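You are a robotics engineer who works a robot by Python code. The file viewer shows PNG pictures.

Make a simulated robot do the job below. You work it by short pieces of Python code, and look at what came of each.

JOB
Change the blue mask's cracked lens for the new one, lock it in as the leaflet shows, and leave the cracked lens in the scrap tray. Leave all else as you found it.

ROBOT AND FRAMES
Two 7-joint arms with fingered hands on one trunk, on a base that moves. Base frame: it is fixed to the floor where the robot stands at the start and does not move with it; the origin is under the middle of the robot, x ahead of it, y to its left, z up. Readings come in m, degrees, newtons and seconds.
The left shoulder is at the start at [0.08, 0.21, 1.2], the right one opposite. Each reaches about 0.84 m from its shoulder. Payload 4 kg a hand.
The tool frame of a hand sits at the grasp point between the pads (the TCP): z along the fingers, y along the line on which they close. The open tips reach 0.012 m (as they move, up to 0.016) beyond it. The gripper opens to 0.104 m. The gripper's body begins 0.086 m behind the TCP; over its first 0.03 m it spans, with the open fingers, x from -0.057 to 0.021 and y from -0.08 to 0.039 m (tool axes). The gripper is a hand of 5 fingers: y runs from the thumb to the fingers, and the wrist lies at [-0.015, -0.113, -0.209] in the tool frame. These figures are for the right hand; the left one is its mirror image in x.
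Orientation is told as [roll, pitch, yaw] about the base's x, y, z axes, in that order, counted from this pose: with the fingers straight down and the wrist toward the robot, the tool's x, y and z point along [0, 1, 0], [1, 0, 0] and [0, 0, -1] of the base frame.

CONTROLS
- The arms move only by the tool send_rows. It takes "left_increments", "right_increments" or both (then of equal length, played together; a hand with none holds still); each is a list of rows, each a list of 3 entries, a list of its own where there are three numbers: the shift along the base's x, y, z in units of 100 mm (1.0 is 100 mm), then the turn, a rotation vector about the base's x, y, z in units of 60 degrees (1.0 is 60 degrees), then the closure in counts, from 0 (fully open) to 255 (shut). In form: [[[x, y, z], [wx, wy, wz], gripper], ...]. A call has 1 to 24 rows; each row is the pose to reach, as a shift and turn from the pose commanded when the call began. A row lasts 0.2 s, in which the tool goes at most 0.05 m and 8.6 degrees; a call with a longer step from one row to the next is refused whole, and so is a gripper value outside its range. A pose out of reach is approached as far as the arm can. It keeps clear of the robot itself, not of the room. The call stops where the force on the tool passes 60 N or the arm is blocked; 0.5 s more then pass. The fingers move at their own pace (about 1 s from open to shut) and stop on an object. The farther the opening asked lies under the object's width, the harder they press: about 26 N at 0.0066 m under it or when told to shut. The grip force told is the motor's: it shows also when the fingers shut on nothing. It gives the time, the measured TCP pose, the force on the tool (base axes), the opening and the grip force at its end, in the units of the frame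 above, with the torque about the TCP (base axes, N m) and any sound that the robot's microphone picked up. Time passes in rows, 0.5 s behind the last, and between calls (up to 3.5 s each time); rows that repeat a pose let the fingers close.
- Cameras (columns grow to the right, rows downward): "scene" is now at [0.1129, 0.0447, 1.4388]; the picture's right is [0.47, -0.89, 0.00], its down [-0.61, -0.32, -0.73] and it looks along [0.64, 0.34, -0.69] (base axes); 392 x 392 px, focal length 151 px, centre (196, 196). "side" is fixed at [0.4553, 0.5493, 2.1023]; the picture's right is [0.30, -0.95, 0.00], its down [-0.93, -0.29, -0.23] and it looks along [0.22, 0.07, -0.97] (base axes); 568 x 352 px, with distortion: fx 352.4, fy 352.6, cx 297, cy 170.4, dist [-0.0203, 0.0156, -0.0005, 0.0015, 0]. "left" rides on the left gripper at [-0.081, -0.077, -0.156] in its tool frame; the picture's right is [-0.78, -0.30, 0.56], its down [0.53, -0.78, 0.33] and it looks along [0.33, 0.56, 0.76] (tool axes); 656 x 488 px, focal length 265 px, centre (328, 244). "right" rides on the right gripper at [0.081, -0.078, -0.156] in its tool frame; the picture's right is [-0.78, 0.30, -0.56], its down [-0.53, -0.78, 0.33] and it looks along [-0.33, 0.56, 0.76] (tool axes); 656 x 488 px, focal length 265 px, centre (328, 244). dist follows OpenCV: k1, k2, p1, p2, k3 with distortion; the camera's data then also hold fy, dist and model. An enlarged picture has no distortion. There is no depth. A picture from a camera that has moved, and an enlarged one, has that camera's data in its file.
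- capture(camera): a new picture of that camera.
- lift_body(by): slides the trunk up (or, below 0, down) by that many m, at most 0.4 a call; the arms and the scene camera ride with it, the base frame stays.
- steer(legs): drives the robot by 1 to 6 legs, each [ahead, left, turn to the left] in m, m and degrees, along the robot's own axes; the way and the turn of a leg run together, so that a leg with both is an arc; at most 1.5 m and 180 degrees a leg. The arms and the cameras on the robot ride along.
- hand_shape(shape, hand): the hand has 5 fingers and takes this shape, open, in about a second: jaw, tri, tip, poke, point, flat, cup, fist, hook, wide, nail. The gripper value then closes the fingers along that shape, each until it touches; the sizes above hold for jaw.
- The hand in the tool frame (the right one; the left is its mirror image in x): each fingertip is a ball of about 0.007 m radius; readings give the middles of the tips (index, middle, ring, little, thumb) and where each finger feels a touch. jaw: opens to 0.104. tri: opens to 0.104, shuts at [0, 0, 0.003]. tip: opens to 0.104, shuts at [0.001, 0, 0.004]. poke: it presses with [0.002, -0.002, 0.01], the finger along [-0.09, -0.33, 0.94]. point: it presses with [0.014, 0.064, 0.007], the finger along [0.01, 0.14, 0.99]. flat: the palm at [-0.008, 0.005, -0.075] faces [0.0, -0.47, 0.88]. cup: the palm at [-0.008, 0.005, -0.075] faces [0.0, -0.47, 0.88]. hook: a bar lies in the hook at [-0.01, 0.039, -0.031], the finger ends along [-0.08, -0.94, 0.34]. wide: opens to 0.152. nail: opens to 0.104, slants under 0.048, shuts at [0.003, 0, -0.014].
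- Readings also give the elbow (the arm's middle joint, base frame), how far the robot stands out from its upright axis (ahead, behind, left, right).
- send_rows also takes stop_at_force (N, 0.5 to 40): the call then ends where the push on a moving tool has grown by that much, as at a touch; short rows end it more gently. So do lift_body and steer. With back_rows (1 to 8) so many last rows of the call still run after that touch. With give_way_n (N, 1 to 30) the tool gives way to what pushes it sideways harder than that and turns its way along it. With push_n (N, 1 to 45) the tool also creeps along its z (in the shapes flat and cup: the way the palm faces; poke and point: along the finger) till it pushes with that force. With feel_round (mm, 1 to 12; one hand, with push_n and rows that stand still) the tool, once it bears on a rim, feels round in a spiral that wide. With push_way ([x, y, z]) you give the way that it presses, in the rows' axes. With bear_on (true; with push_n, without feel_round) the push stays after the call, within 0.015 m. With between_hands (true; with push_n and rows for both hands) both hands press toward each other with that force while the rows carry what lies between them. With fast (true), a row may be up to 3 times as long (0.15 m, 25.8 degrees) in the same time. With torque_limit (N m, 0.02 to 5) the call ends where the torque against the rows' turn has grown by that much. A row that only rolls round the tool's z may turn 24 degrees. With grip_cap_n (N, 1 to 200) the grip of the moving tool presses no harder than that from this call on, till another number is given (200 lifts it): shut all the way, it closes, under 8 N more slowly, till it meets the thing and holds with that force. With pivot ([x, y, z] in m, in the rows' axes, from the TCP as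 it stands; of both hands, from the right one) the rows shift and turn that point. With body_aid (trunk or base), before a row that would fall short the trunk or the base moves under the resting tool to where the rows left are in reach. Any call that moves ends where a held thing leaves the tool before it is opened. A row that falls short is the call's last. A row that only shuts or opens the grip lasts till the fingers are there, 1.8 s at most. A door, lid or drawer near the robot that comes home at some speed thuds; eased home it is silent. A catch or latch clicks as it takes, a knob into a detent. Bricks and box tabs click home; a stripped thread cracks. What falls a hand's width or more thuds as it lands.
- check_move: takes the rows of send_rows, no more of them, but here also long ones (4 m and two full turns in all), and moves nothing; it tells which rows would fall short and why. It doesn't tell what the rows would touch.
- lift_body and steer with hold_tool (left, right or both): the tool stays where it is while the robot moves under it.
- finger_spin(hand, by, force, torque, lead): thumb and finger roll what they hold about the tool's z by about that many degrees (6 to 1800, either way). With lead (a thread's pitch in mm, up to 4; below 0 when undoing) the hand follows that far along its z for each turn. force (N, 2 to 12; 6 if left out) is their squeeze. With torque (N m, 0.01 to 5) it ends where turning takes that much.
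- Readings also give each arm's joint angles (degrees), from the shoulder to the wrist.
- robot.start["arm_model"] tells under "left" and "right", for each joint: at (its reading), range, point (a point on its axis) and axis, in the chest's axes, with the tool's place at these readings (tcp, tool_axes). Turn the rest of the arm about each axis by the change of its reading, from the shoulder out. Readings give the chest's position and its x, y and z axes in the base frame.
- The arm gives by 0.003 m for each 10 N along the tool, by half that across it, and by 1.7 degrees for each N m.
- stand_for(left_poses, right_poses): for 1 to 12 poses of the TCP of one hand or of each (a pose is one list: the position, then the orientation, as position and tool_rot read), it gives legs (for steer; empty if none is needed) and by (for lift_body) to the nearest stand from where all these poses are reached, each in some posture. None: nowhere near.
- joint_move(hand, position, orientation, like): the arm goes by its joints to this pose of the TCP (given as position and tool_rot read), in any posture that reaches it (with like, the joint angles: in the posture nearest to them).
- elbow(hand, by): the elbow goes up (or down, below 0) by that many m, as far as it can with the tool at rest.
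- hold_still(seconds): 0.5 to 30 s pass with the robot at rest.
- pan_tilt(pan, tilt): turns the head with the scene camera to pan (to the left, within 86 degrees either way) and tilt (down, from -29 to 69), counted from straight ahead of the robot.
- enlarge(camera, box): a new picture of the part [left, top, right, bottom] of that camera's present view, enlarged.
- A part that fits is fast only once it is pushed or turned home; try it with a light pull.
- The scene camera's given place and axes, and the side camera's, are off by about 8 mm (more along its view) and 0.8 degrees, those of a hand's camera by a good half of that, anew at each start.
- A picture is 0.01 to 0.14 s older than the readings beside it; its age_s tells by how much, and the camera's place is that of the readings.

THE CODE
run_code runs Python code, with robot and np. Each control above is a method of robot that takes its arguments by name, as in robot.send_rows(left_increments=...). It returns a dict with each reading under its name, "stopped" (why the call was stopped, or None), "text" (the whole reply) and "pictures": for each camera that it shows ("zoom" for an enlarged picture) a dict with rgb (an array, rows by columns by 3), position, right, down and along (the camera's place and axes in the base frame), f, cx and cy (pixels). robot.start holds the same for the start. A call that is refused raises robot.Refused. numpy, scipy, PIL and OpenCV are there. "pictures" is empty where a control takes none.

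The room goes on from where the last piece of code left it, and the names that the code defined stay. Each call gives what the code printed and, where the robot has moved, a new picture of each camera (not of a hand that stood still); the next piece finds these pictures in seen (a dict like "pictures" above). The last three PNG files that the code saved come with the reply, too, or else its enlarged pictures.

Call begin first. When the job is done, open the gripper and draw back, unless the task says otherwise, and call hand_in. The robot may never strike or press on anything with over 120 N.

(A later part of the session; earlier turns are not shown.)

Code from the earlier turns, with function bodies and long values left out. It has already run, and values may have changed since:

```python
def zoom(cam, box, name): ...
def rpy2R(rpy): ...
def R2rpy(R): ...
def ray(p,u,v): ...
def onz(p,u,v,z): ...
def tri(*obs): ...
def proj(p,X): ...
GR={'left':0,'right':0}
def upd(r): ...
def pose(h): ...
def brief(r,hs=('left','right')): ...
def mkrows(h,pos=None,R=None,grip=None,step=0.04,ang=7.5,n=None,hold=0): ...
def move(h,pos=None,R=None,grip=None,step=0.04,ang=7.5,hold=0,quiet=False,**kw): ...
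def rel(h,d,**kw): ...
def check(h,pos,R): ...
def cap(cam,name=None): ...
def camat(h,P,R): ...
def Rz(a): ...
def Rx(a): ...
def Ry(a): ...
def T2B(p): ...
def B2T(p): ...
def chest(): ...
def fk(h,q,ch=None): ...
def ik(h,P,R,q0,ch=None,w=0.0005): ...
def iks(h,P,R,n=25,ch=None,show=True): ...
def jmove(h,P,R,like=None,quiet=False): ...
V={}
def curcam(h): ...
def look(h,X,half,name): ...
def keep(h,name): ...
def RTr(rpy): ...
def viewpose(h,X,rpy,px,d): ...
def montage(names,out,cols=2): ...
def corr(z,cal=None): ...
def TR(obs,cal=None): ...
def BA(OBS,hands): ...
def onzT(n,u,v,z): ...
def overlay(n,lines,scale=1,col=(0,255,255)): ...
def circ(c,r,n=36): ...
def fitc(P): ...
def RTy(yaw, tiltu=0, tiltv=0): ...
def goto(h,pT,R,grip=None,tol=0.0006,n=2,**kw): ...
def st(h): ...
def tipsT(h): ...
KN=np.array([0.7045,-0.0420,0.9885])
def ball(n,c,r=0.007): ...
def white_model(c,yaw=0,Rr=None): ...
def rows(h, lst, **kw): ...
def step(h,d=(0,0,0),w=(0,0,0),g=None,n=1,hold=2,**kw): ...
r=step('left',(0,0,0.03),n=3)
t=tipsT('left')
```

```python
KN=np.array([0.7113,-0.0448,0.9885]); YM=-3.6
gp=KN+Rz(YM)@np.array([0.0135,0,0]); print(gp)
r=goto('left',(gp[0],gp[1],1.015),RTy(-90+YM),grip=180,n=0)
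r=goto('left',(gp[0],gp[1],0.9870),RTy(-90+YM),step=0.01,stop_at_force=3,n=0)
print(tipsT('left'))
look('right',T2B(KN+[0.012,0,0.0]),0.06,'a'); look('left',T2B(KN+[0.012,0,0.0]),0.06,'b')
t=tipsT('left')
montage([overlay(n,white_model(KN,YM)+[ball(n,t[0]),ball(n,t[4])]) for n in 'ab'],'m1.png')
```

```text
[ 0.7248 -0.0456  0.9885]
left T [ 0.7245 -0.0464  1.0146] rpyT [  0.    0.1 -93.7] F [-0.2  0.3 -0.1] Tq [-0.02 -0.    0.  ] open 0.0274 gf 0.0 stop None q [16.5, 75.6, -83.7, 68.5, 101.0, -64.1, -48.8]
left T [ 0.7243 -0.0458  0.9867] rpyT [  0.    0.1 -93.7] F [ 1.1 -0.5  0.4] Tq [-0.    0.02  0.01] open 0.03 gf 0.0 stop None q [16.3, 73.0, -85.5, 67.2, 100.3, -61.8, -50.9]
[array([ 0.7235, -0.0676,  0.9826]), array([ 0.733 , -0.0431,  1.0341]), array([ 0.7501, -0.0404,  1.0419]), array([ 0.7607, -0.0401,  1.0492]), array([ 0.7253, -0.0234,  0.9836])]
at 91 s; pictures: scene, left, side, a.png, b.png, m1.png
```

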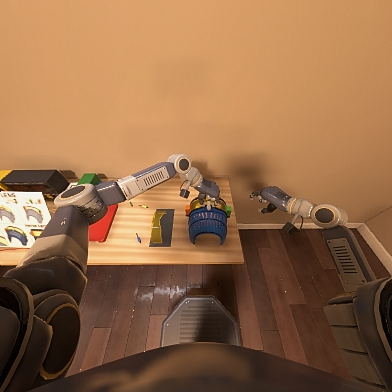

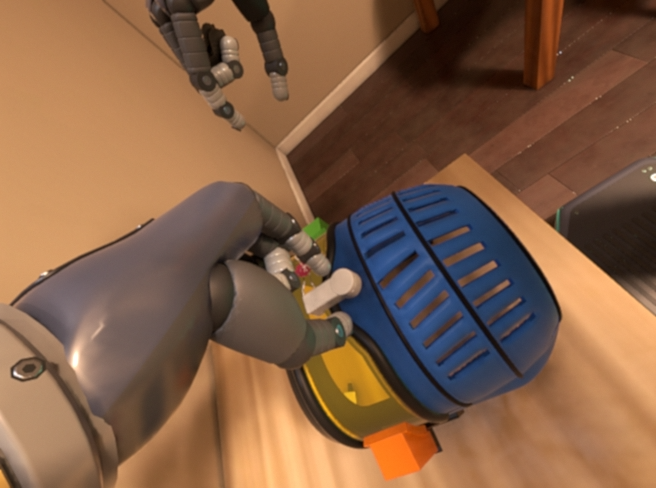

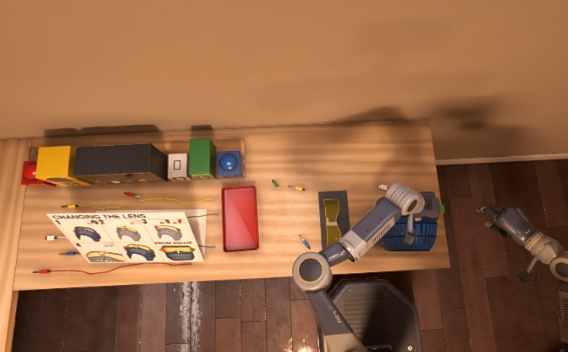

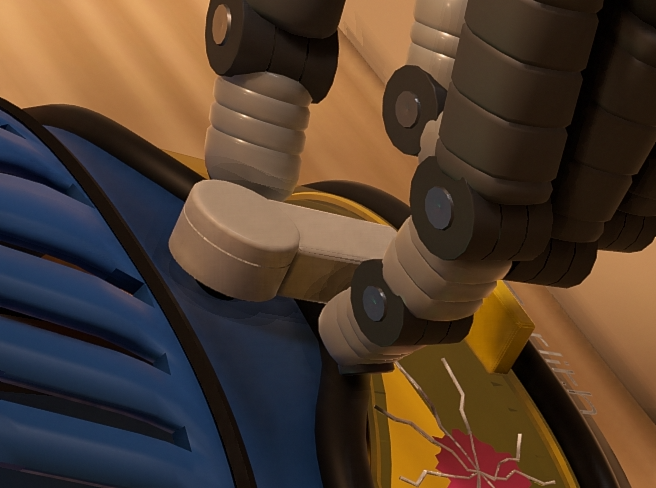

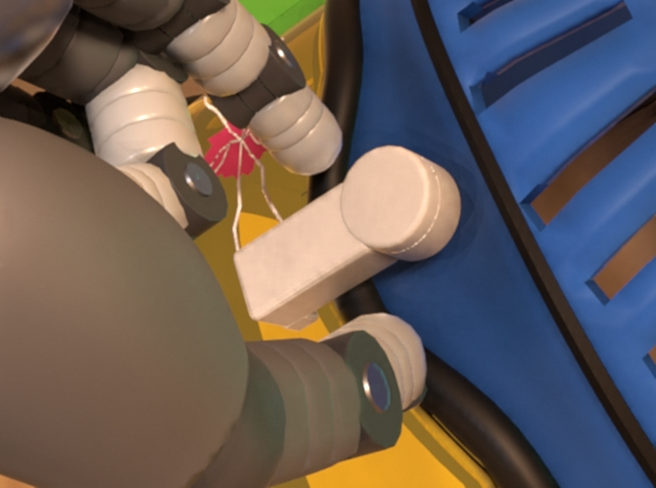

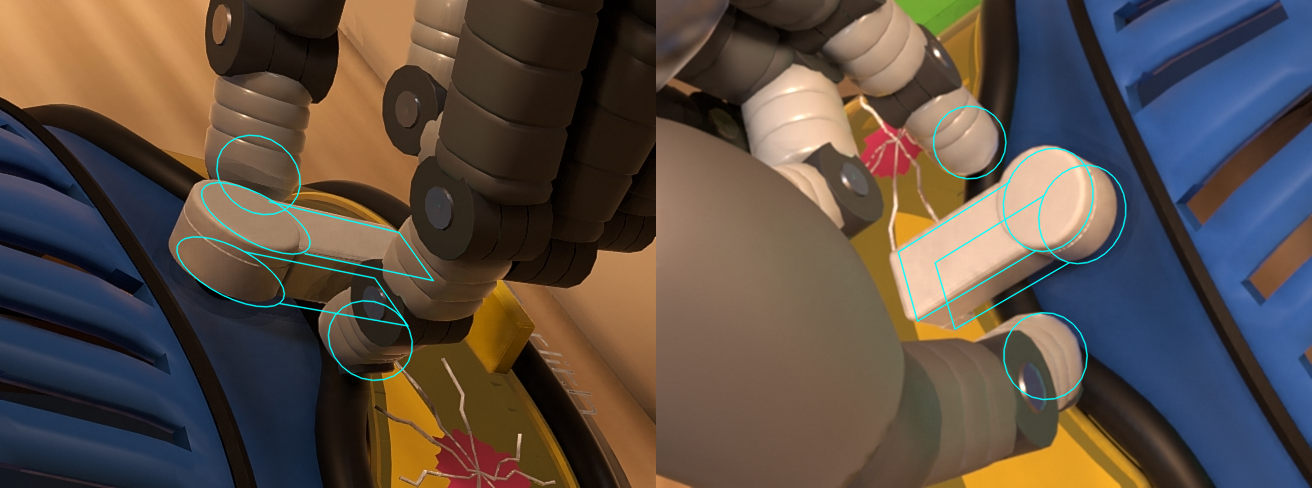

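```python
r=step('left',g=255,grip_cap_n=5,hold=3)
print(r['left_fingertips'])
if not r['stopped']:
    r=step('left',g=255,grip_cap_n=14,hold=3); print(r['left_fingertips'])
look('right',T2B(KN+[0.012,0,0.0]),0.06,'a'); look('left',T2B(KN+[0.012,0,0.0]),0.06,'b')
```

```text
left T [ 0.7247 -0.0454  0.9869] rpyT [  0.    0.1 -93.7] F [0.1 0.1 0.4] Tq [ 0.03 -0.03 -0.02] open 0.0113 gf 5.0 stop None q [16.3, 73.0, -85.5, 67.2, 100.2, -61.8, -50.9]
   + left_touch : [[-0.0013, 0.0071, 0.0038], None, None, None, [-0.0005, -0.0055, 0.0031]]
[[-0.0012, 0.012, 0.0032], [0.0093, -0.0034, -0.05], [0.025, -0.0072, -0.0588], [0.0362, -0.0078, -0.0633], [-0.0003, -0.0119, 0.0028]]
left T [ 0.7247 -0.0454  0.9868] rpyT [ -0.1   0.2 -93.6] F [ 0.5  1.1 -0. ] Tq [-0.01 -0.01 -0.01] open 0.0094 gf 14.0 stop None q [16.4, 73.0, -85.5, 67.2, 100.2, -61.7, -50.9]
   + left_touch : [[-0.0012, 0.007, 0.0039], None, None, None, [0.0, -0.007, 0.0034]]
[[-0.0012, 0.012, 0.0032], [0.0075, -0.0024, -0.0579], [0.0249, -0.005, -0.0653], [0.0374, -0.0058, -0.0696], [-0.0003, -0.0119, 0.0028]]
at 94 s; pictures: scene, left, side, a.png, b.png
```

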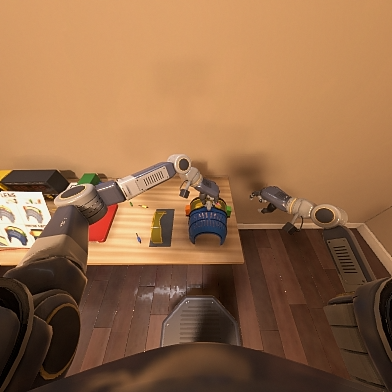

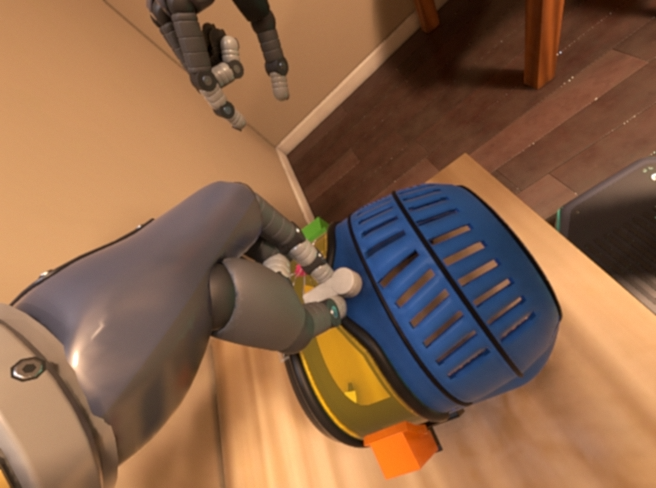

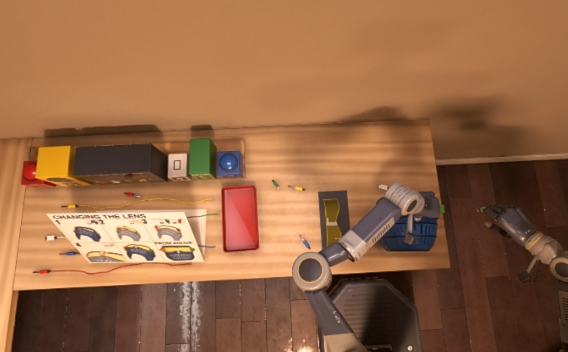

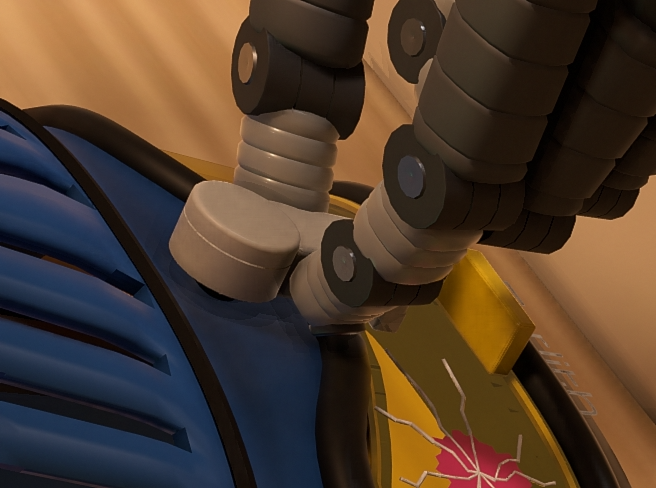

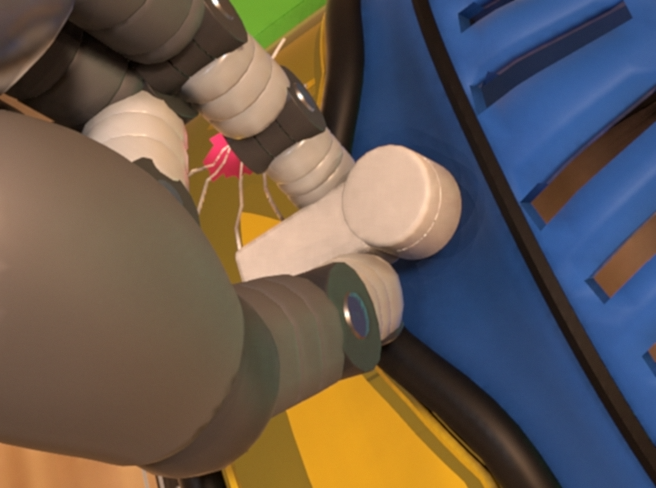

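```python
V['wg_r']=V['a']; V['wg_l']=V['b']; WG=pose('left')
for i in range(4):
    r=step('left',(0,0,0.001),hold=3)
    if r['stopped']: break
look('right',T2B(KN+[0.012,0,0.0]),0.06,'a'); look('left',T2B(KN+[0.012,0,0.0]),0.06,'b')
montage(['wg_r','wg_l','a','b'],'m1.png')
```

```text
left T [ 0.7244 -0.0456  0.987 ] rpyT [ -0.1   0.2 -93.6] F [0.9 1.3 0.1] Tq [ 0.05 -0.04  0.05] open 0.0093 gf 14.4 stop None q [16.4, 73.0, -85.5, 67.4, 100.1, -61.7, -50.7]
   + left_touch : [[-0.0011, 0.0073, 0.004], None, None, None, [-0.0002, -0.0071, 0.0031]]
left T [ 0.7224 -0.046   0.9863] rpyT [  0.    0.2 -93.7] F [ 1.   0.2 -2. ] Tq [ 0.01 -0.03  0.01] open 0.0093 gf 14.1 stop None q [16.6, 73.0, -85.5, 67.6, 100.1, -61.8, -50.6]
   + left_touch : [[-0.0008, 0.0073, 0.0042], None, None, None, [0.0003, -0.006, 0.0026]]
left T [ 0.7231 -0.0456  0.988 ] rpyT [  0.    0.2 -93.7] F [-0.1 -0.2 -3.6] Tq [ 0.02 -0.01  0.05] open 0.0086 gf 13.7 stop None q [16.4, 73.1, -85.4, 67.5, 100.1, -61.9, -50.6]
   + left_touch : [[-0.0008, 0.0083, 0.0037], None, None, None, [-0.0002, -0.0058, 0.003]]
left T [ 0.7233 -0.0455  0.988 ] rpyT [  0.    0.2 -93.7] F [ 0.4  0.3 -3.9] Tq [-0.03  0.01 -0.04] open 0.0086 gf 13.6 stop None q [16.4, 73.1, -85.4, 67.5, 100.1, -61.9, -50.6]
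   + left_touch : [[-0.0003, 0.0086, 0.0042], None, None, None, [0.0004, -0.0054, 0.0035]]
at 98 s; pictures: scene, side, a.png, b.png, m1.png
```

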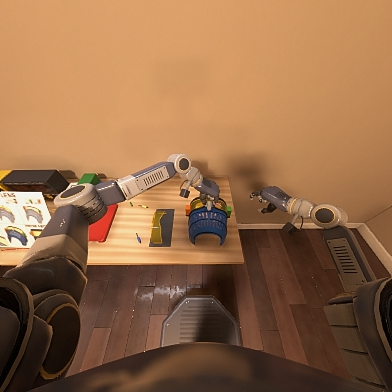

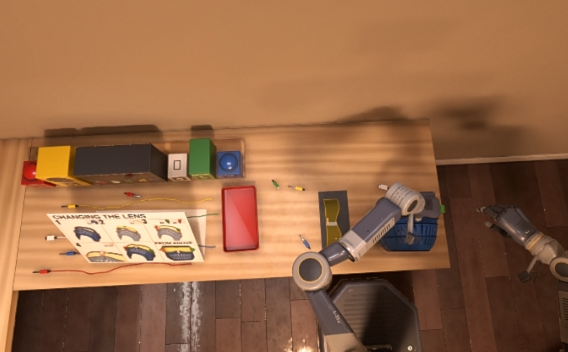

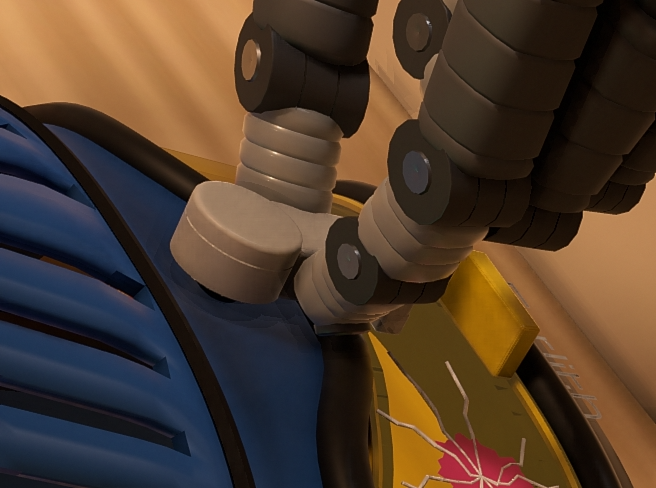

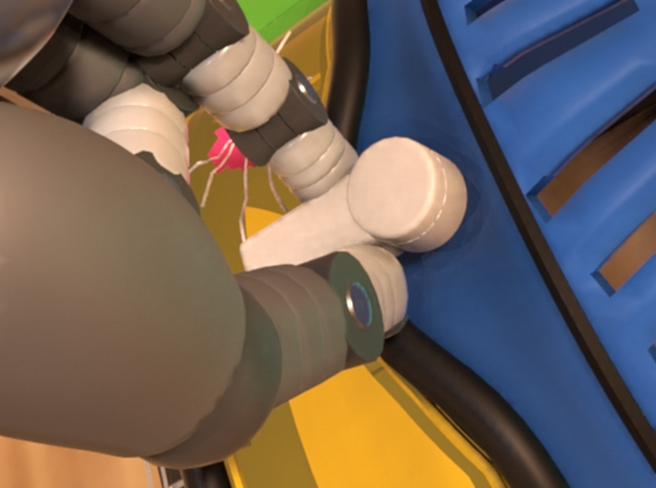

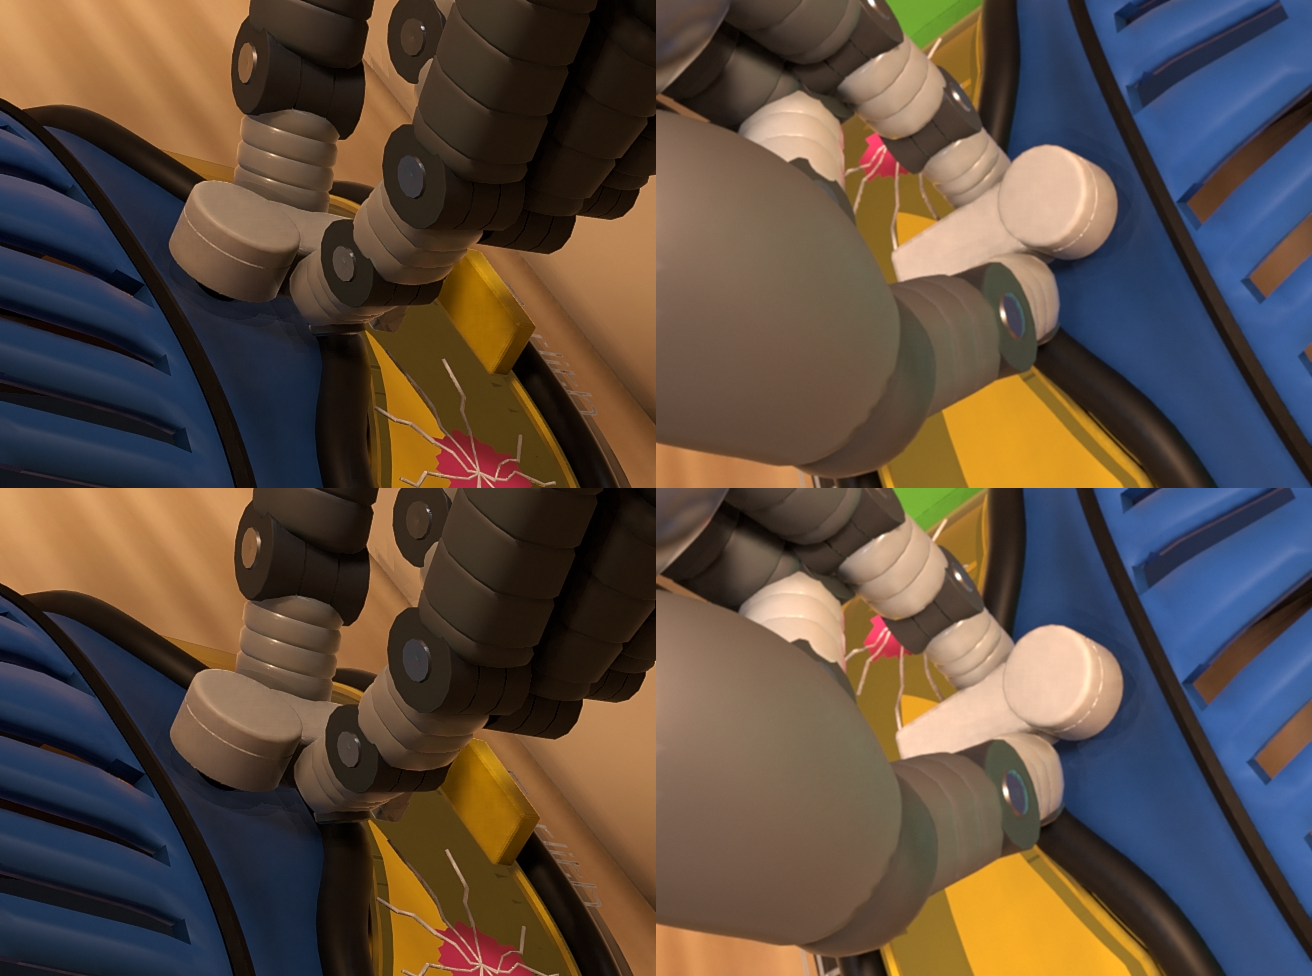

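```python
r=step('left',(0,0,-0.0035),n=2,hold=3)
c=corr(dict(camat('right',T2B((0,0,0)),np.eye(3)),cam='x'))
z=dict(camat('right',V['r3g']['P'],V['r3g']['R']),cam='right',R=V['r3g']['R'])
for uv in [(78,241),(157,268),(195,277)]: print(B2T(onz(corr(z),*uv,0.785)))
z=dict(camat('left',V['l3o']['P'],V['l3o']['R']),cam='left',R=V['l3o']['R'])
for uv in [(582,240),(512,259),(476,268)]: print(B2T(onz(corr(z),*uv,0.785)))
for rpy in [(0,-35,0),(0,-35,15)]:
    o=iks('right',T2B((0.672,-0.046,1.0)),RTr(rpy),n=10,show=False)
    for mg,qq,e in o[:4]: print('   ',round(mg),qq.round(),e.round(2))
    check('right',T2B((0.66,-0.046,1.0)),RTr(rpy))
```

```text
left T [ 0.7239 -0.0438  0.9866] rpyT [  0.1   0.1 -93.7] F [0.6 2.3 0.7] Tq [0.01 0.01 0.03] open 0.0085 gf 14.0 stop None q [16.5, 72.9, -85.4, 67.4, 100.0, -61.8, -50.8]
   + left_touch : [[0.0, 0.0083, 0.0031], None, None, None, [0.0001, -0.0067, 0.0029]]
[ 0.647  -0.1377  0.785 ]
[ 0.7198 -0.1431  0.785 ]
[ 0.763  -0.1388  0.785 ]
[0.6457 0.0478 0.785 ]
[0.717  0.0521 0.785 ]
[0.761  0.0535 0.785 ]
    32 [ -28.   -8.  -14.  115.  127.   54. -129.] [ 0.25 -0.24  1.  ]
    32 [-66.  -8.  20. 115. -52. -58.  55.] [ 0.27 -0.27  1.  ]
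    32 [-70.  -9.  24. 115. -52. -58.  56.] [ 0.27 -0.27  1.  ]
    32 [-15.  -9. -26. 115. -53. -52.  50.] [ 0.24 -0.24  1.  ]
every row is in reach
right fingertips at the last pose, as now bent (base frame): [[0.656, 0.202, 1.014], [0.607, 0.174, 1.037], [0.606, 0.156, 1.042], [0.606, 0.143, 1.047], [0.611, 0.185, 0.981]]
    28 [-54. -14.  20. 119. -27. -39.  32.] [ 0.24 -0.28  1.01]
    28 [-17. -13. -10. 119. -21. -36.  19.] [ 0.22 -0.24  1.  ]
    10 [ 73. -56. -56. 119.  28. -41. -82.] [0.21 0.03 1.13]
    8 [ -33.  -13.    3.  119.  156.   37. -155.] [ 0.23 -0.26  1.  ]
every row is in reach
right fingertips at the last pose, as now bent (base frame): [[0.653, 0.208, 1.014], [0.613, 0.168, 1.037], [0.617, 0.151, 1.042], [0.62, 0.138, 1.047], [0.613, 0.179, 0.981]]
at 99 s; pictures: scene, side
```

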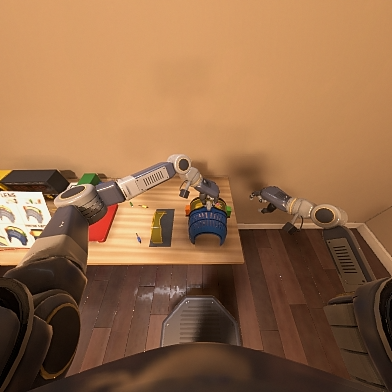

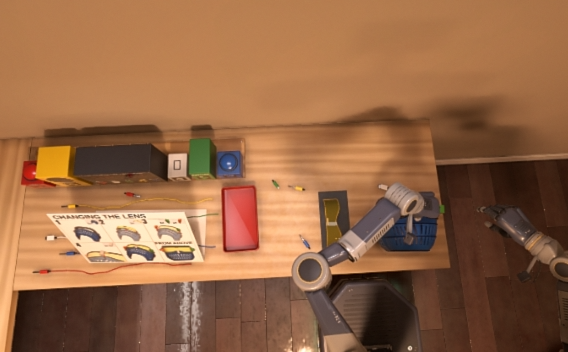

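```python
r=upd(robot.hand_shape(shape='poke',hand='right')); GR['right']=0; print(r['right_fingertips'])
r=goto('right',(0.65,-0.17,1.03),RTr((0,-35,5)),n=0)
r=goto('right',(0.665,-0.06,1.01),RTr((0,-35,5)),n=0,step=0.02,stop_at_force=4)
st('left'); print(tipsT('right'))
```

```text
[[0.0026, 0.004, 0.0037], [-0.0083, -0.0042, -0.0436], [-0.0254, -0.0085, -0.0503], [-0.0383, -0.009, -0.0547], [0.0101, 0.0004, -0.0377]]
right T [ 0.6504 -0.1707  1.0305] rpyT [ -0.1 -34.7   5.3] F [-0.2 -0.5 -0.2] Tq [ 0.04 -0.01 -0.02] open 0.0001 gf 0.2 stop None q [106.4, 42.3, -136.4, 131.7, -26.7, -44.7, 58.2]
   + left_touch : [[-0.001, 0.0074, 0.004], None, None, None, [0.0002, -0.0067, 0.0035]]
right T [ 0.6624 -0.0608  1.0117] rpyT [ -0.1 -35.    4.9] F [ 1.1 -0.3  0. ] Tq [-0.03 -0.01  0.01] open 0.0001 gf 0.1 stop None q [76.4, 24.3, -129.4, 121.1, -42.1, -63.7, 63.1]
   + left_touch : [[-0.0008, 0.0063, 0.0032], None, None, None, [-0.0003, -0.0076, 0.004]]
left T [ 0.7235 -0.0441  0.9865] rpyT [  0.1   0.3 -93.7] F [1.2 0.2 1. ] Tq [ 0.04 -0.    0.02] open 0.0088 gf 14.0 stop None q [16.4, 72.8, -85.4, 67.4, 100.0, -61.8, -50.8]
   + left_touch : [[-0.0008, 0.0063, 0.0032], None, None, None, [-0.0003, -0.0076, 0.004]]
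[array([ 0.6638, -0.0581,  1.0093]), array([ 0.6332, -0.0724,  1.048 ]), array([ 0.6277, -0.0886,  1.053 ]), array([ 0.624 , -0.1007,  1.0573]), array([ 0.6361, -0.0567,  1.0436])]
at 108 s; pictures: scene, right, side
```

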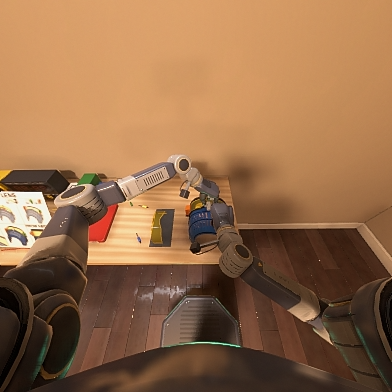

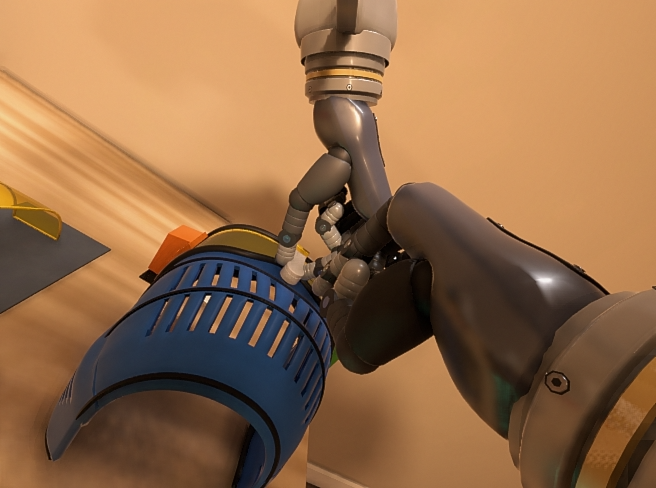

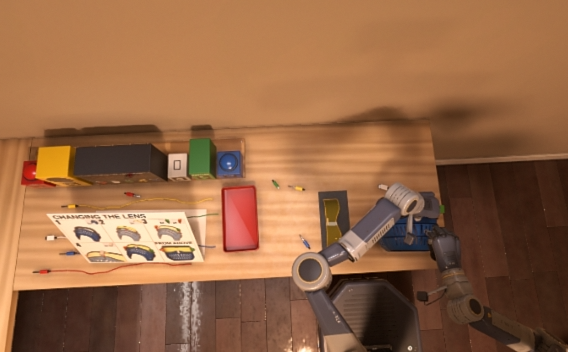

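```python
r=goto('right',(0.676,-0.046,1.0),RTr((0,-35,5)),n=0,step=0.01,stop_at_force=3)
r=step('right',(0,0,-0.035),n=12,hold=0,stop_at_force=2)
st('left'); print(tipsT('right')[0])
look('left',T2B(KN+[-0.01,0,0.0]),0.08,'b'); look('right',T2B(KN+[-0.01,0,0.0]),0.08,'a')
```

```text
right T [ 0.6773 -0.0433  0.999 ] rpyT [ -0.1 -35.    4.9] F [-1.4 -0.8 -0.6] Tq [-0.01 -0.02 -0.01] open 0.0001 gf 0.1 stop None q [73.6, 19.6, -125.4, 116.2, -43.5, -60.9, 61.8]
   + left_touch : [[-0.0014, 0.0071, 0.0045], None, None, None, [0.0003, -0.0066, 0.0037]]
right T [ 0.6772 -0.0441  0.9875] rpyT [ -0. -35.   5.] F [0.  0.6 2.3] Tq [0.03 0.01 0.03] open 0.0001 gf 0.1 stop stopped in row 6 (right hand): the force on the tool changed by as much as was asked; the commanded pose now lies on the row's line, as far along as the tool got q [74.1, 21.1, -127.3, 114.5, -45.1, -60.1, 65.6]
   + left_touch : [[-0.0011, 0.0069, 0.0034], None, None, None, [-0.0004, -0.0075, 0.0039]]
   + right_touch : [[0.002, -0.0027, 0.0063], None, None, None, None]
   + stopped in row 6 (right hand) : the force on the tool changed by as much as was asked; the commanded pose now lies on the row's line, as far along as the tool got
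left T [ 0.7235 -0.0441  0.9865] rpyT [  0.1   0.3 -93.7] F [1.4 0.1 0.3] Tq [ 0.02 -0.02  0.04] open 0.0088 gf 14.0 stop stopped in row 6 (right hand): the force on the tool changed by as much as was asked; the commanded pose now lies on the row's line, as far along as the tool got q [16.4, 72.8, -85.4, 67.3, 100.0, -61.8, -50.8]
   + left_touch : [[-0.0011, 0.0069, 0.0034], None, None, None, [-0.0004, -0.0075, 0.0039]]
   + right_touch : [[0.002, -0.0027, 0.0063], None, None, None, None]
   + stopped in row 6 (right hand) : the force on the tool changed by as much as was asked; the commanded pose now lies on the row's line, as far along as the tool got
[ 0.6786 -0.0415  0.9851]
at 111 s; pictures: scene, right, side, b.png, a.png
```

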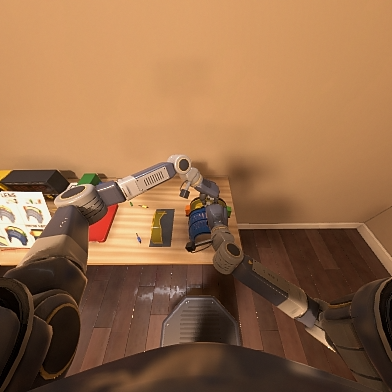

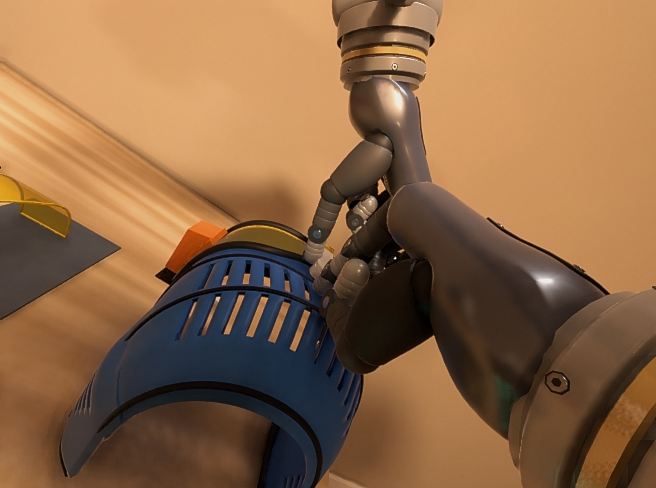

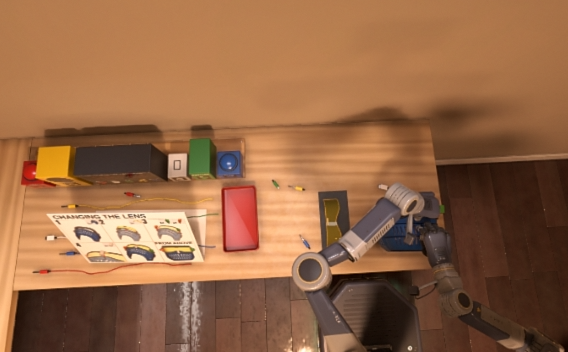

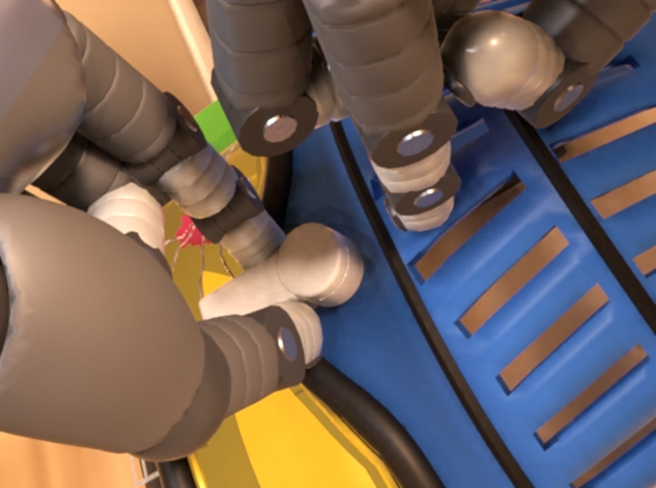

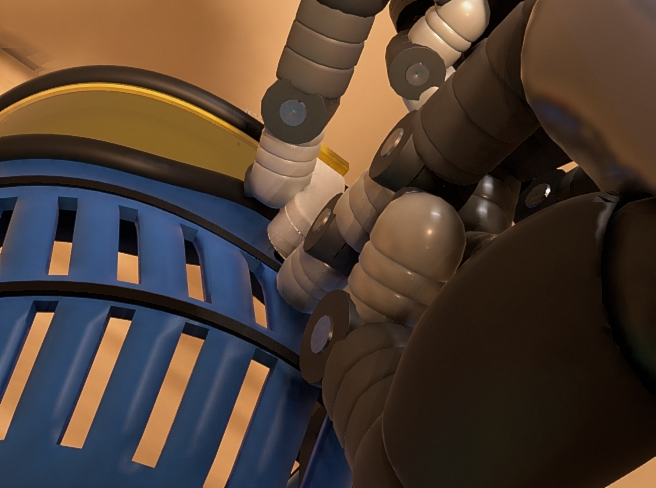

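```python
def brf(r):
    print('  L',B2T(r['left_position']),B2T(r.get('left_mean force',r['left_force'])).round(1),r['left_opening'],r['left_gripper_force'],'| R',B2T(r['right_position']),B2T(r.get('right_mean force',r['right_force'])).round(1),r['right_opening'],r['right_gripper_force'],'|',r['stopped'],{k:v for k,v in r.items() if 'sound' in k or 'heard' in k or 'micro' in k})
def qstep(h,d=(0,0,0),w=(0,0,0),g=None,n=1,hold=2,**kw):
    d=np.array(d,float); w=np.array(w,float)
    lst=[(d*(i+1)/n,w*(i+1)/n,g) for i in range(n)]+[(d,w,g)]*hold
    rr=[[list(map(float,T2B(d)*10)),list(map(float,T2B(w)/60)),int(GR[h] if g is None else g)] for d,w,g in lst]
    r=upd(robot.send_rows(**{h+'_increments':rr},**kw)); GR[h]=rr[-1][2]; brf(r)
    known=set(robot.start.keys())
    for k,v in r.items():
        if k not in known and 'mean force' not in k and 'joints allow' not in k and 'touch' not in k and 'stopped' not in k: print('   +',k,':',v)
    return r
r=qstep('right',hold=6,push_n=12,push_way=[0,0,-1],bear_on=True)
r=qstep('left',g=255,grip_cap_n=20,hold=2)
for i in range(8):
    r=qstep('left',(0,0,0.001),hold=2)
    if r['stopped'] or r['left_mean force'][2]<-12: break
print(r['left_touch'])
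look('left',T2B(KN+[0.0,0,0.0]),0.06,'b')
```

```text
L [ 0.7232 -0.0441  0.9865] [ 2.1 -0.3  0.9] 0.0088 14.0 | R [ 0.6763 -0.0433  0.9849] [0.1 0.4 9.6] 0.0001 0.1 | None {}
   + right_still pressing with : 12
  L [ 0.7233 -0.0439  0.9865] [2.5 0.2 0.8] 0.0087 20.0 | R [ 0.6764 -0.0434  0.9849] [-0.5  0.4 11.7] 0.0001 0.1 | None {}
   + right_still pressing with : 12
  L [ 0.7234 -0.0439  0.9869] [ 2.2 -0.3 -2.2] 0.0086 19.7 | R [ 0.6761 -0.0436  0.9847] [-1.7 -0.  11.4] 0.0001 0.0 | None {}
   + right_still pressing with : 12
  L [ 0.7234 -0.0439  0.987 ] [ 1.6 -0.6 -4.7] 0.0085 20.1 | R [ 0.6761 -0.0451  0.9862] [-2.7  0.8 10.9] 0.0001 0.1 | None {}
   + right_still pressing with : 12
  L [ 0.7238 -0.0444  0.9877] [ 1.3 -0.2 -7.2] 0.008 20.4 | R [ 0.6761 -0.0451  0.9861] [-2.5  0.6 12.8] 0.0001 0.1 | None {}
   + right_still pressing with : 12
  L [ 0.723  -0.044   0.9909] [ 0.7 -0.2  0.5] 0.0085 20.5 | R [ 0.6757 -0.0451  0.986 ] [-2.   1.  11.2] 0.0001 0.2 | None {'heard': 'pop'}
   + right_still pressing with : 12
   + heard : pop
  L [ 0.7231 -0.0439  0.9913] [ 0.3 -0.2  0.6] 0.0085 19.8 | R [ 0.6757 -0.0451  0.986 ] [-2.5  1.  11.6] 0.0001 0.1 | None {}
   + right_still pressing with : 12
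  L [ 0.7222 -0.0447  0.9911] [0.3 0.3 0.1] 0.0085 19.7 | R [ 0.6758 -0.0451  0.986 ] [-1.8  1.1 10.9] 0.0001 0.0 | None {}
   + right_still pressing with : 12
  L [ 0.7237 -0.0461  0.9919] [ 0.3 -0.1  0.4] 0.0085 19.8 | R [ 0.6758 -0.0451  0.986 ] [-1.8  0.9 11.2] 0.0001 0.0 | None {}
   + right_still pressing with : 12
  L [ 0.7234 -0.0449  0.9934] [-0.1  0.2 -0.6] 0.0085 19.7 | R [ 0.6758 -0.0451  0.986 ] [-1.9  1.  11.8] 0.0001 0.1 | None {}
   + right_still pressing with : 12
[[-0.0008, 0.0073, 0.0035], None, None, None, [-0.001, -0.0059, 0.003]]
at 120 s; pictures: scene, left, side, b.png
```

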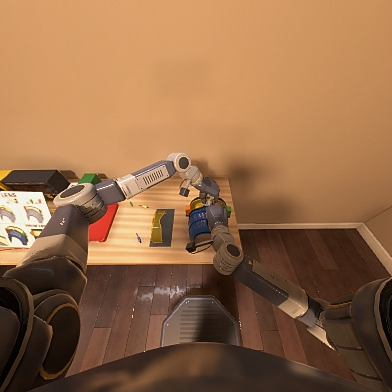

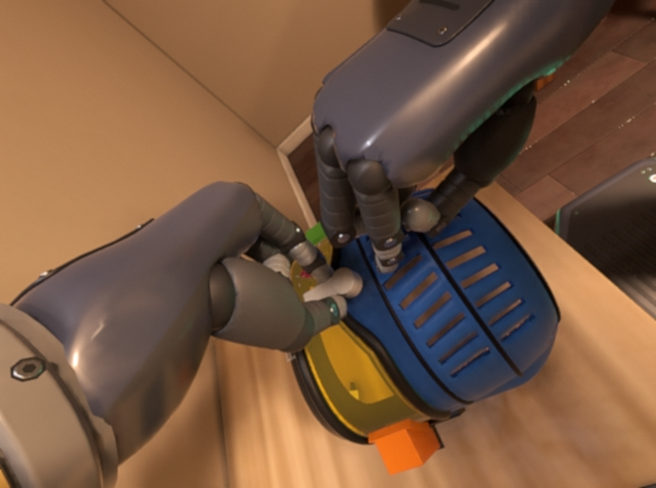

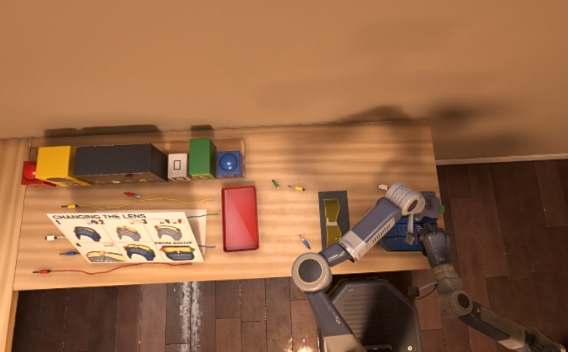

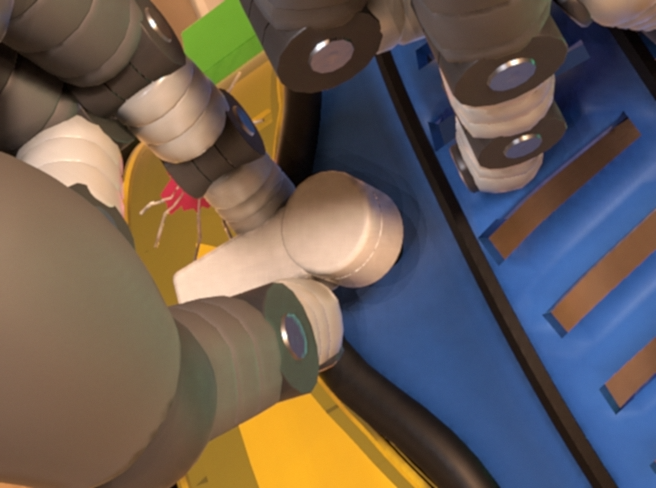

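```python
r=qstep('left',(0,0,0.008),n=4,hold=2)
r=qstep('right',(-0.004,0,0.012),n=3,hold=0)
r=goto('right',(0.64,-0.12,1.03),RTr((0,-35,5)),n=0)
r=qstep('left',(0,0,0.010),n=2,hold=2)
r=goto('right',(0.70,-0.26,0.99),RTr((0,-35,45)),n=0)
look('right',T2B(KN+[0.012,0,0.008]),0.06,'wp_r'); look('left',T2B(KN+[0.012,0,0.008]),0.06,'wp_l')
st('left')
```

```text
L [ 0.7225 -0.0451  1.0031] [-0.2 -0.2  0.1] 0.0086 19.6 | R [ 0.6758 -0.0451  0.986 ] [-1.6  1.  11.6] 0.0001 0.1 | None {}
   + right_still pressing with : 12
  L [ 0.7229 -0.0454  1.0031] [-0.2  0.1  1.2] 0.0086 20.6 | R [ 0.6711 -0.0453  0.9905] [-0.6 -0.4 -0.6] 0.0001 0.0 | None {}
right T [ 0.6422 -0.1211  1.0296] rpyT [ -0.  -35.    5.1] F [-0.4 -0.2  0.2] Tq [ 0.01  0.01 -0.01] open 0.0001 gf 0.0 stop None q [85.1, 41.6, -135.9, 131.3, -37.6, -62.8, 71.1]
   + left_touch : [[-0.0013, 0.0084, 0.0038], None, None, None, [-0.0003, -0.0065, 0.0025]]
  L [ 0.7237 -0.0466  1.0111] [-0.3 -0.2 -0.1] 0.0086 19.9 | R [ 0.6421 -0.1213  1.0295] [ 0.1  0.  -0.2] 0.0001 0.0 | None {}
right T [ 0.6988 -0.2586  0.9916] rpyT [ -0.1 -35.1  44.8] F [-0.2 -0.3 -0.3] Tq [0.03 0.02 0.  ] open 0.0001 gf 0.1 stop None q [90.0, 69.1, -112.8, 93.1, -25.4, 31.3, 80.6]
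   + left_touch : [[-0.0021, 0.0089, 0.0034], None, None, None, [-0.0013, -0.0062, 0.0031]]
left T [ 0.7236 -0.047   1.0109] rpyT [  0.    0.2 -93.6] F [-0.3  0.2 -0.2] Tq [ 0.03 -0.    0.  ] open 0.0086 gf 20.5 stop None q [16.5, 75.0, -83.5, 68.5, 100.4, -64.1, -48.8]
   + left_touch : [[-0.0021, 0.0089, 0.0034], None, None, None, [-0.0013, -0.0062, 0.0031]]
at 127 s; pictures: scene, right, left, side, wp_r.png, wp_l.png
```

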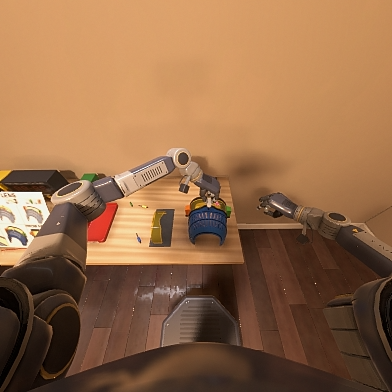

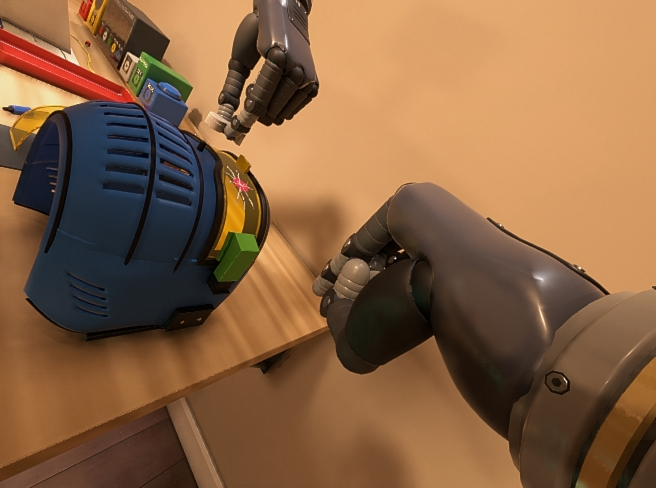

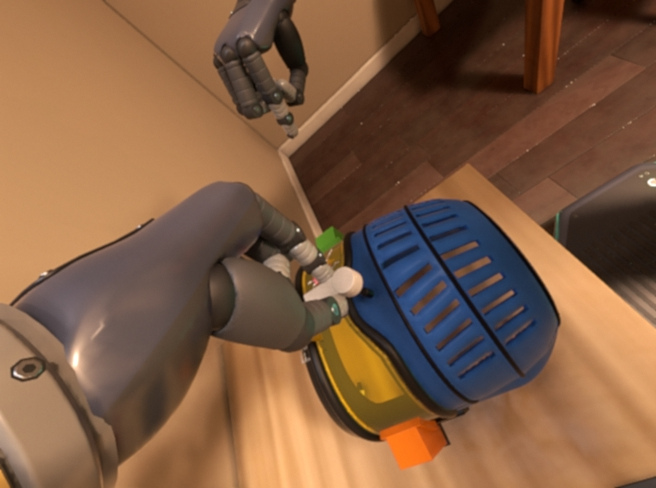

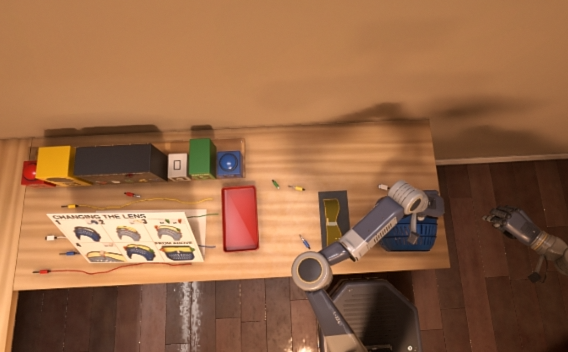

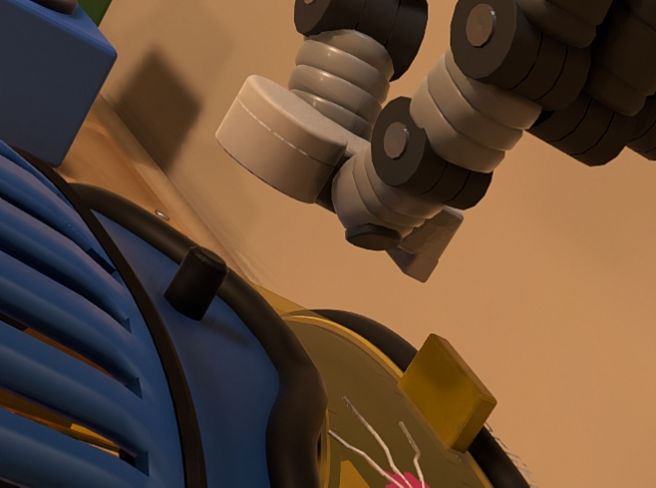

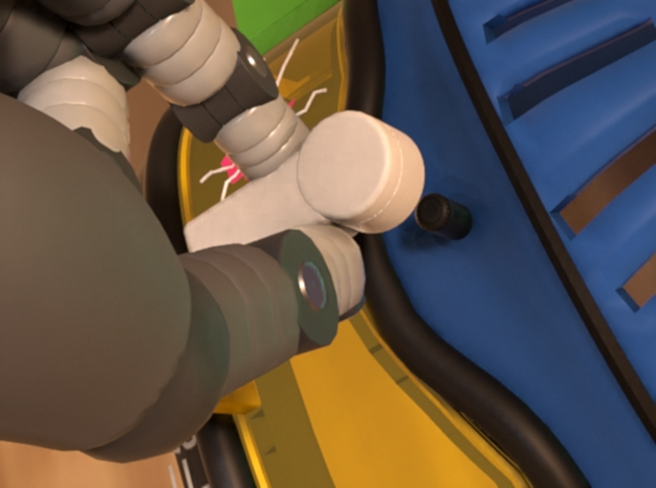

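```python
print('post top',[B2T(x) if i==0 else x for i,x in enumerate(TR({'wp_r':(210,257),'wp_l':(433,213)}))])
sd=cap('side')
for n,uv in [('blue',(305,242)),('yellow',(296,187)),('green',(276,184)),('usb',(384,187)),('trayFL',(222,187)),('trayFR',(256,186)),('trayNR',(259,249)),('trayNL',(224,252)),('clothFL',(319,192)),('clothNL',(322,253)),('edge',(300,277))]:
    print(n,B2T(onz(sd,*uv,0.79)))
RWP=RTy(-60)@Ry(6.4)
r=goto('left',(0.72,-0.03,1.06),RTy(-90),n=0)
r=goto('left',(0.62,0.30,1.04),RTy(-65),n=0)
check('left',T2B((0.60,0.38,0.80)),RWP)
r=goto('left',(0.60,0.38,0.85),RWP,n=0)
```

```text
post top [array([ 0.7104, -0.0449,  0.9827]), [0.0008, 0.0008]]
blue [0.6597 0.3182 0.79  ]
yellow [0.8655 0.3389 0.79  ]
green [0.8815 0.4139 0.79  ]
usb [0.8457 0.0065 0.79  ]
trayFL [0.882  0.6189 0.79  ]
trayFR [0.8783 0.49   0.79  ]
trayNR [0.6445 0.487  0.79  ]
trayNL [0.6412 0.6146 0.79  ]
clothFL [0.8412 0.2535 0.79  ]
clothNL [0.6169 0.2591 0.79  ]
edge [0.538 0.344 0.79 ]
left T [ 0.7207 -0.0295  1.0616] rpyT [  0.   -0.1 -90.1] F [ 0.4 -0.7  0.8] Tq [ 0.03 -0.01  0.05] open 0.0076 gf 20.1 stop None q [21.1, 79.5, -81.2, 74.7, 101.3, -66.6, -42.0]
   + left_touch : [[-0.0018, 0.0069, 0.0042], None, None, None, [0.0001, -0.0066, 0.0033]]
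left T [0.6179 0.3005 1.0398] rpyT [  0.    0.  -65.1] F [-0.  -0.6 -0.4] Tq [ 0.01 -0.    0.01] open 0.0076 gf 19.9 stop None q [86.1, 73.7, -86.0, 101.0, 104.1, -73.9, -54.3]
   + left_touch : [[-0.0014, 0.0071, 0.0041], None, None, None, [0.0009, -0.007, 0.0028]]
every row is in reach
left fingertips at the last pose, as now bent (base frame): [[0.433, 0.564, 0.796], [0.424, 0.573, 0.858], [0.433, 0.587, 0.868], [0.439, 0.597, 0.873], [0.416, 0.579, 0.797]]
left T [0.6032 0.3796 0.8508] rpyT [  6.5   0.2 -59.9] F [0.1 0.2 0.2] Tq [ 0.01 -0.04  0.02] open 0.0079 gf 20.2 stop None q [98.1, 54.3, -101.9, 82.3, 91.7, -60.1, -84.0]
   + left_touch : [[-0.001, 0.0077, 0.0045], None, None, None, [-0.0006, -0.0074, 0.0029]]
at 134 s; pictures: scene, left, side
```

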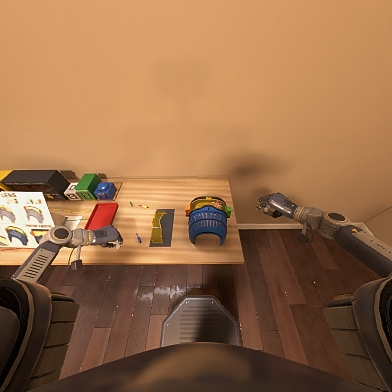

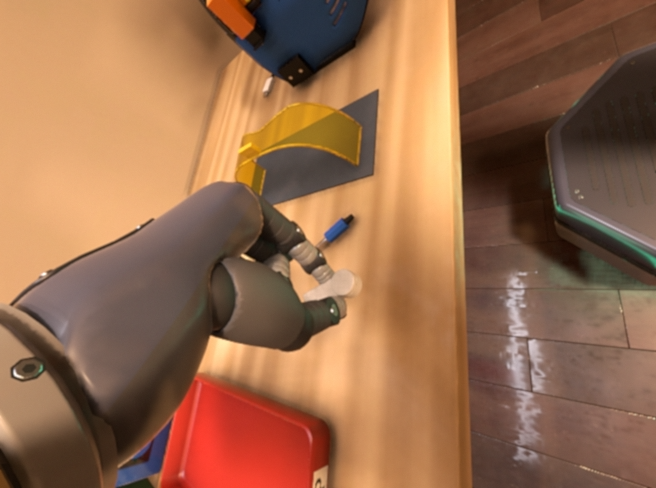

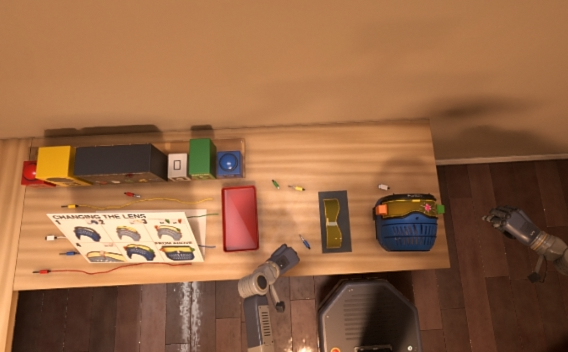

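```python
r=qstep('left',(0,0,-0.04),n=4,hold=1)
r=qstep('left',(0,0,-0.022),n=15,hold=0,stop_at_force=1.8)
r=qstep('left',hold=3); WPARK=pose('left'); print(r['left_touch'])
look('left',WPARK[0],0.06,'wpark0')
```

```text
L [0.6011 0.3802 0.8099] [ 0.1 -0.1 -0.9] 0.0079 19.4 | R [ 0.6996 -0.2571  0.9918] [-0.2  0.3  0. ] 0.0001 0.1 | None {}
  L [0.6019 0.3799 0.7924] [-0.1  0.8  0.1] 0.0079 19.9 | R [ 0.6998 -0.257   0.9918] [-0.3  0.   0.2] 0.0001 0.1 | stopped in row 13 (left hand): the force on the tool changed by as much as was asked; the commanded pose now lies on the row's line, as far along as the tool got {}
  L [0.6019 0.3798 0.7926] [-0.2 -0.1 -0. ] 0.0079 20.1 | R [ 0.6996 -0.2572  0.9918] [0.2 0.  0.3] 0.0001 0.0 | None {}
[[-0.0013, 0.0064, 0.004], None, None, None, [-0.0011, -0.0073, 0.0033]]
at 139 s; pictures: scene, left, side, wpark0.png
```

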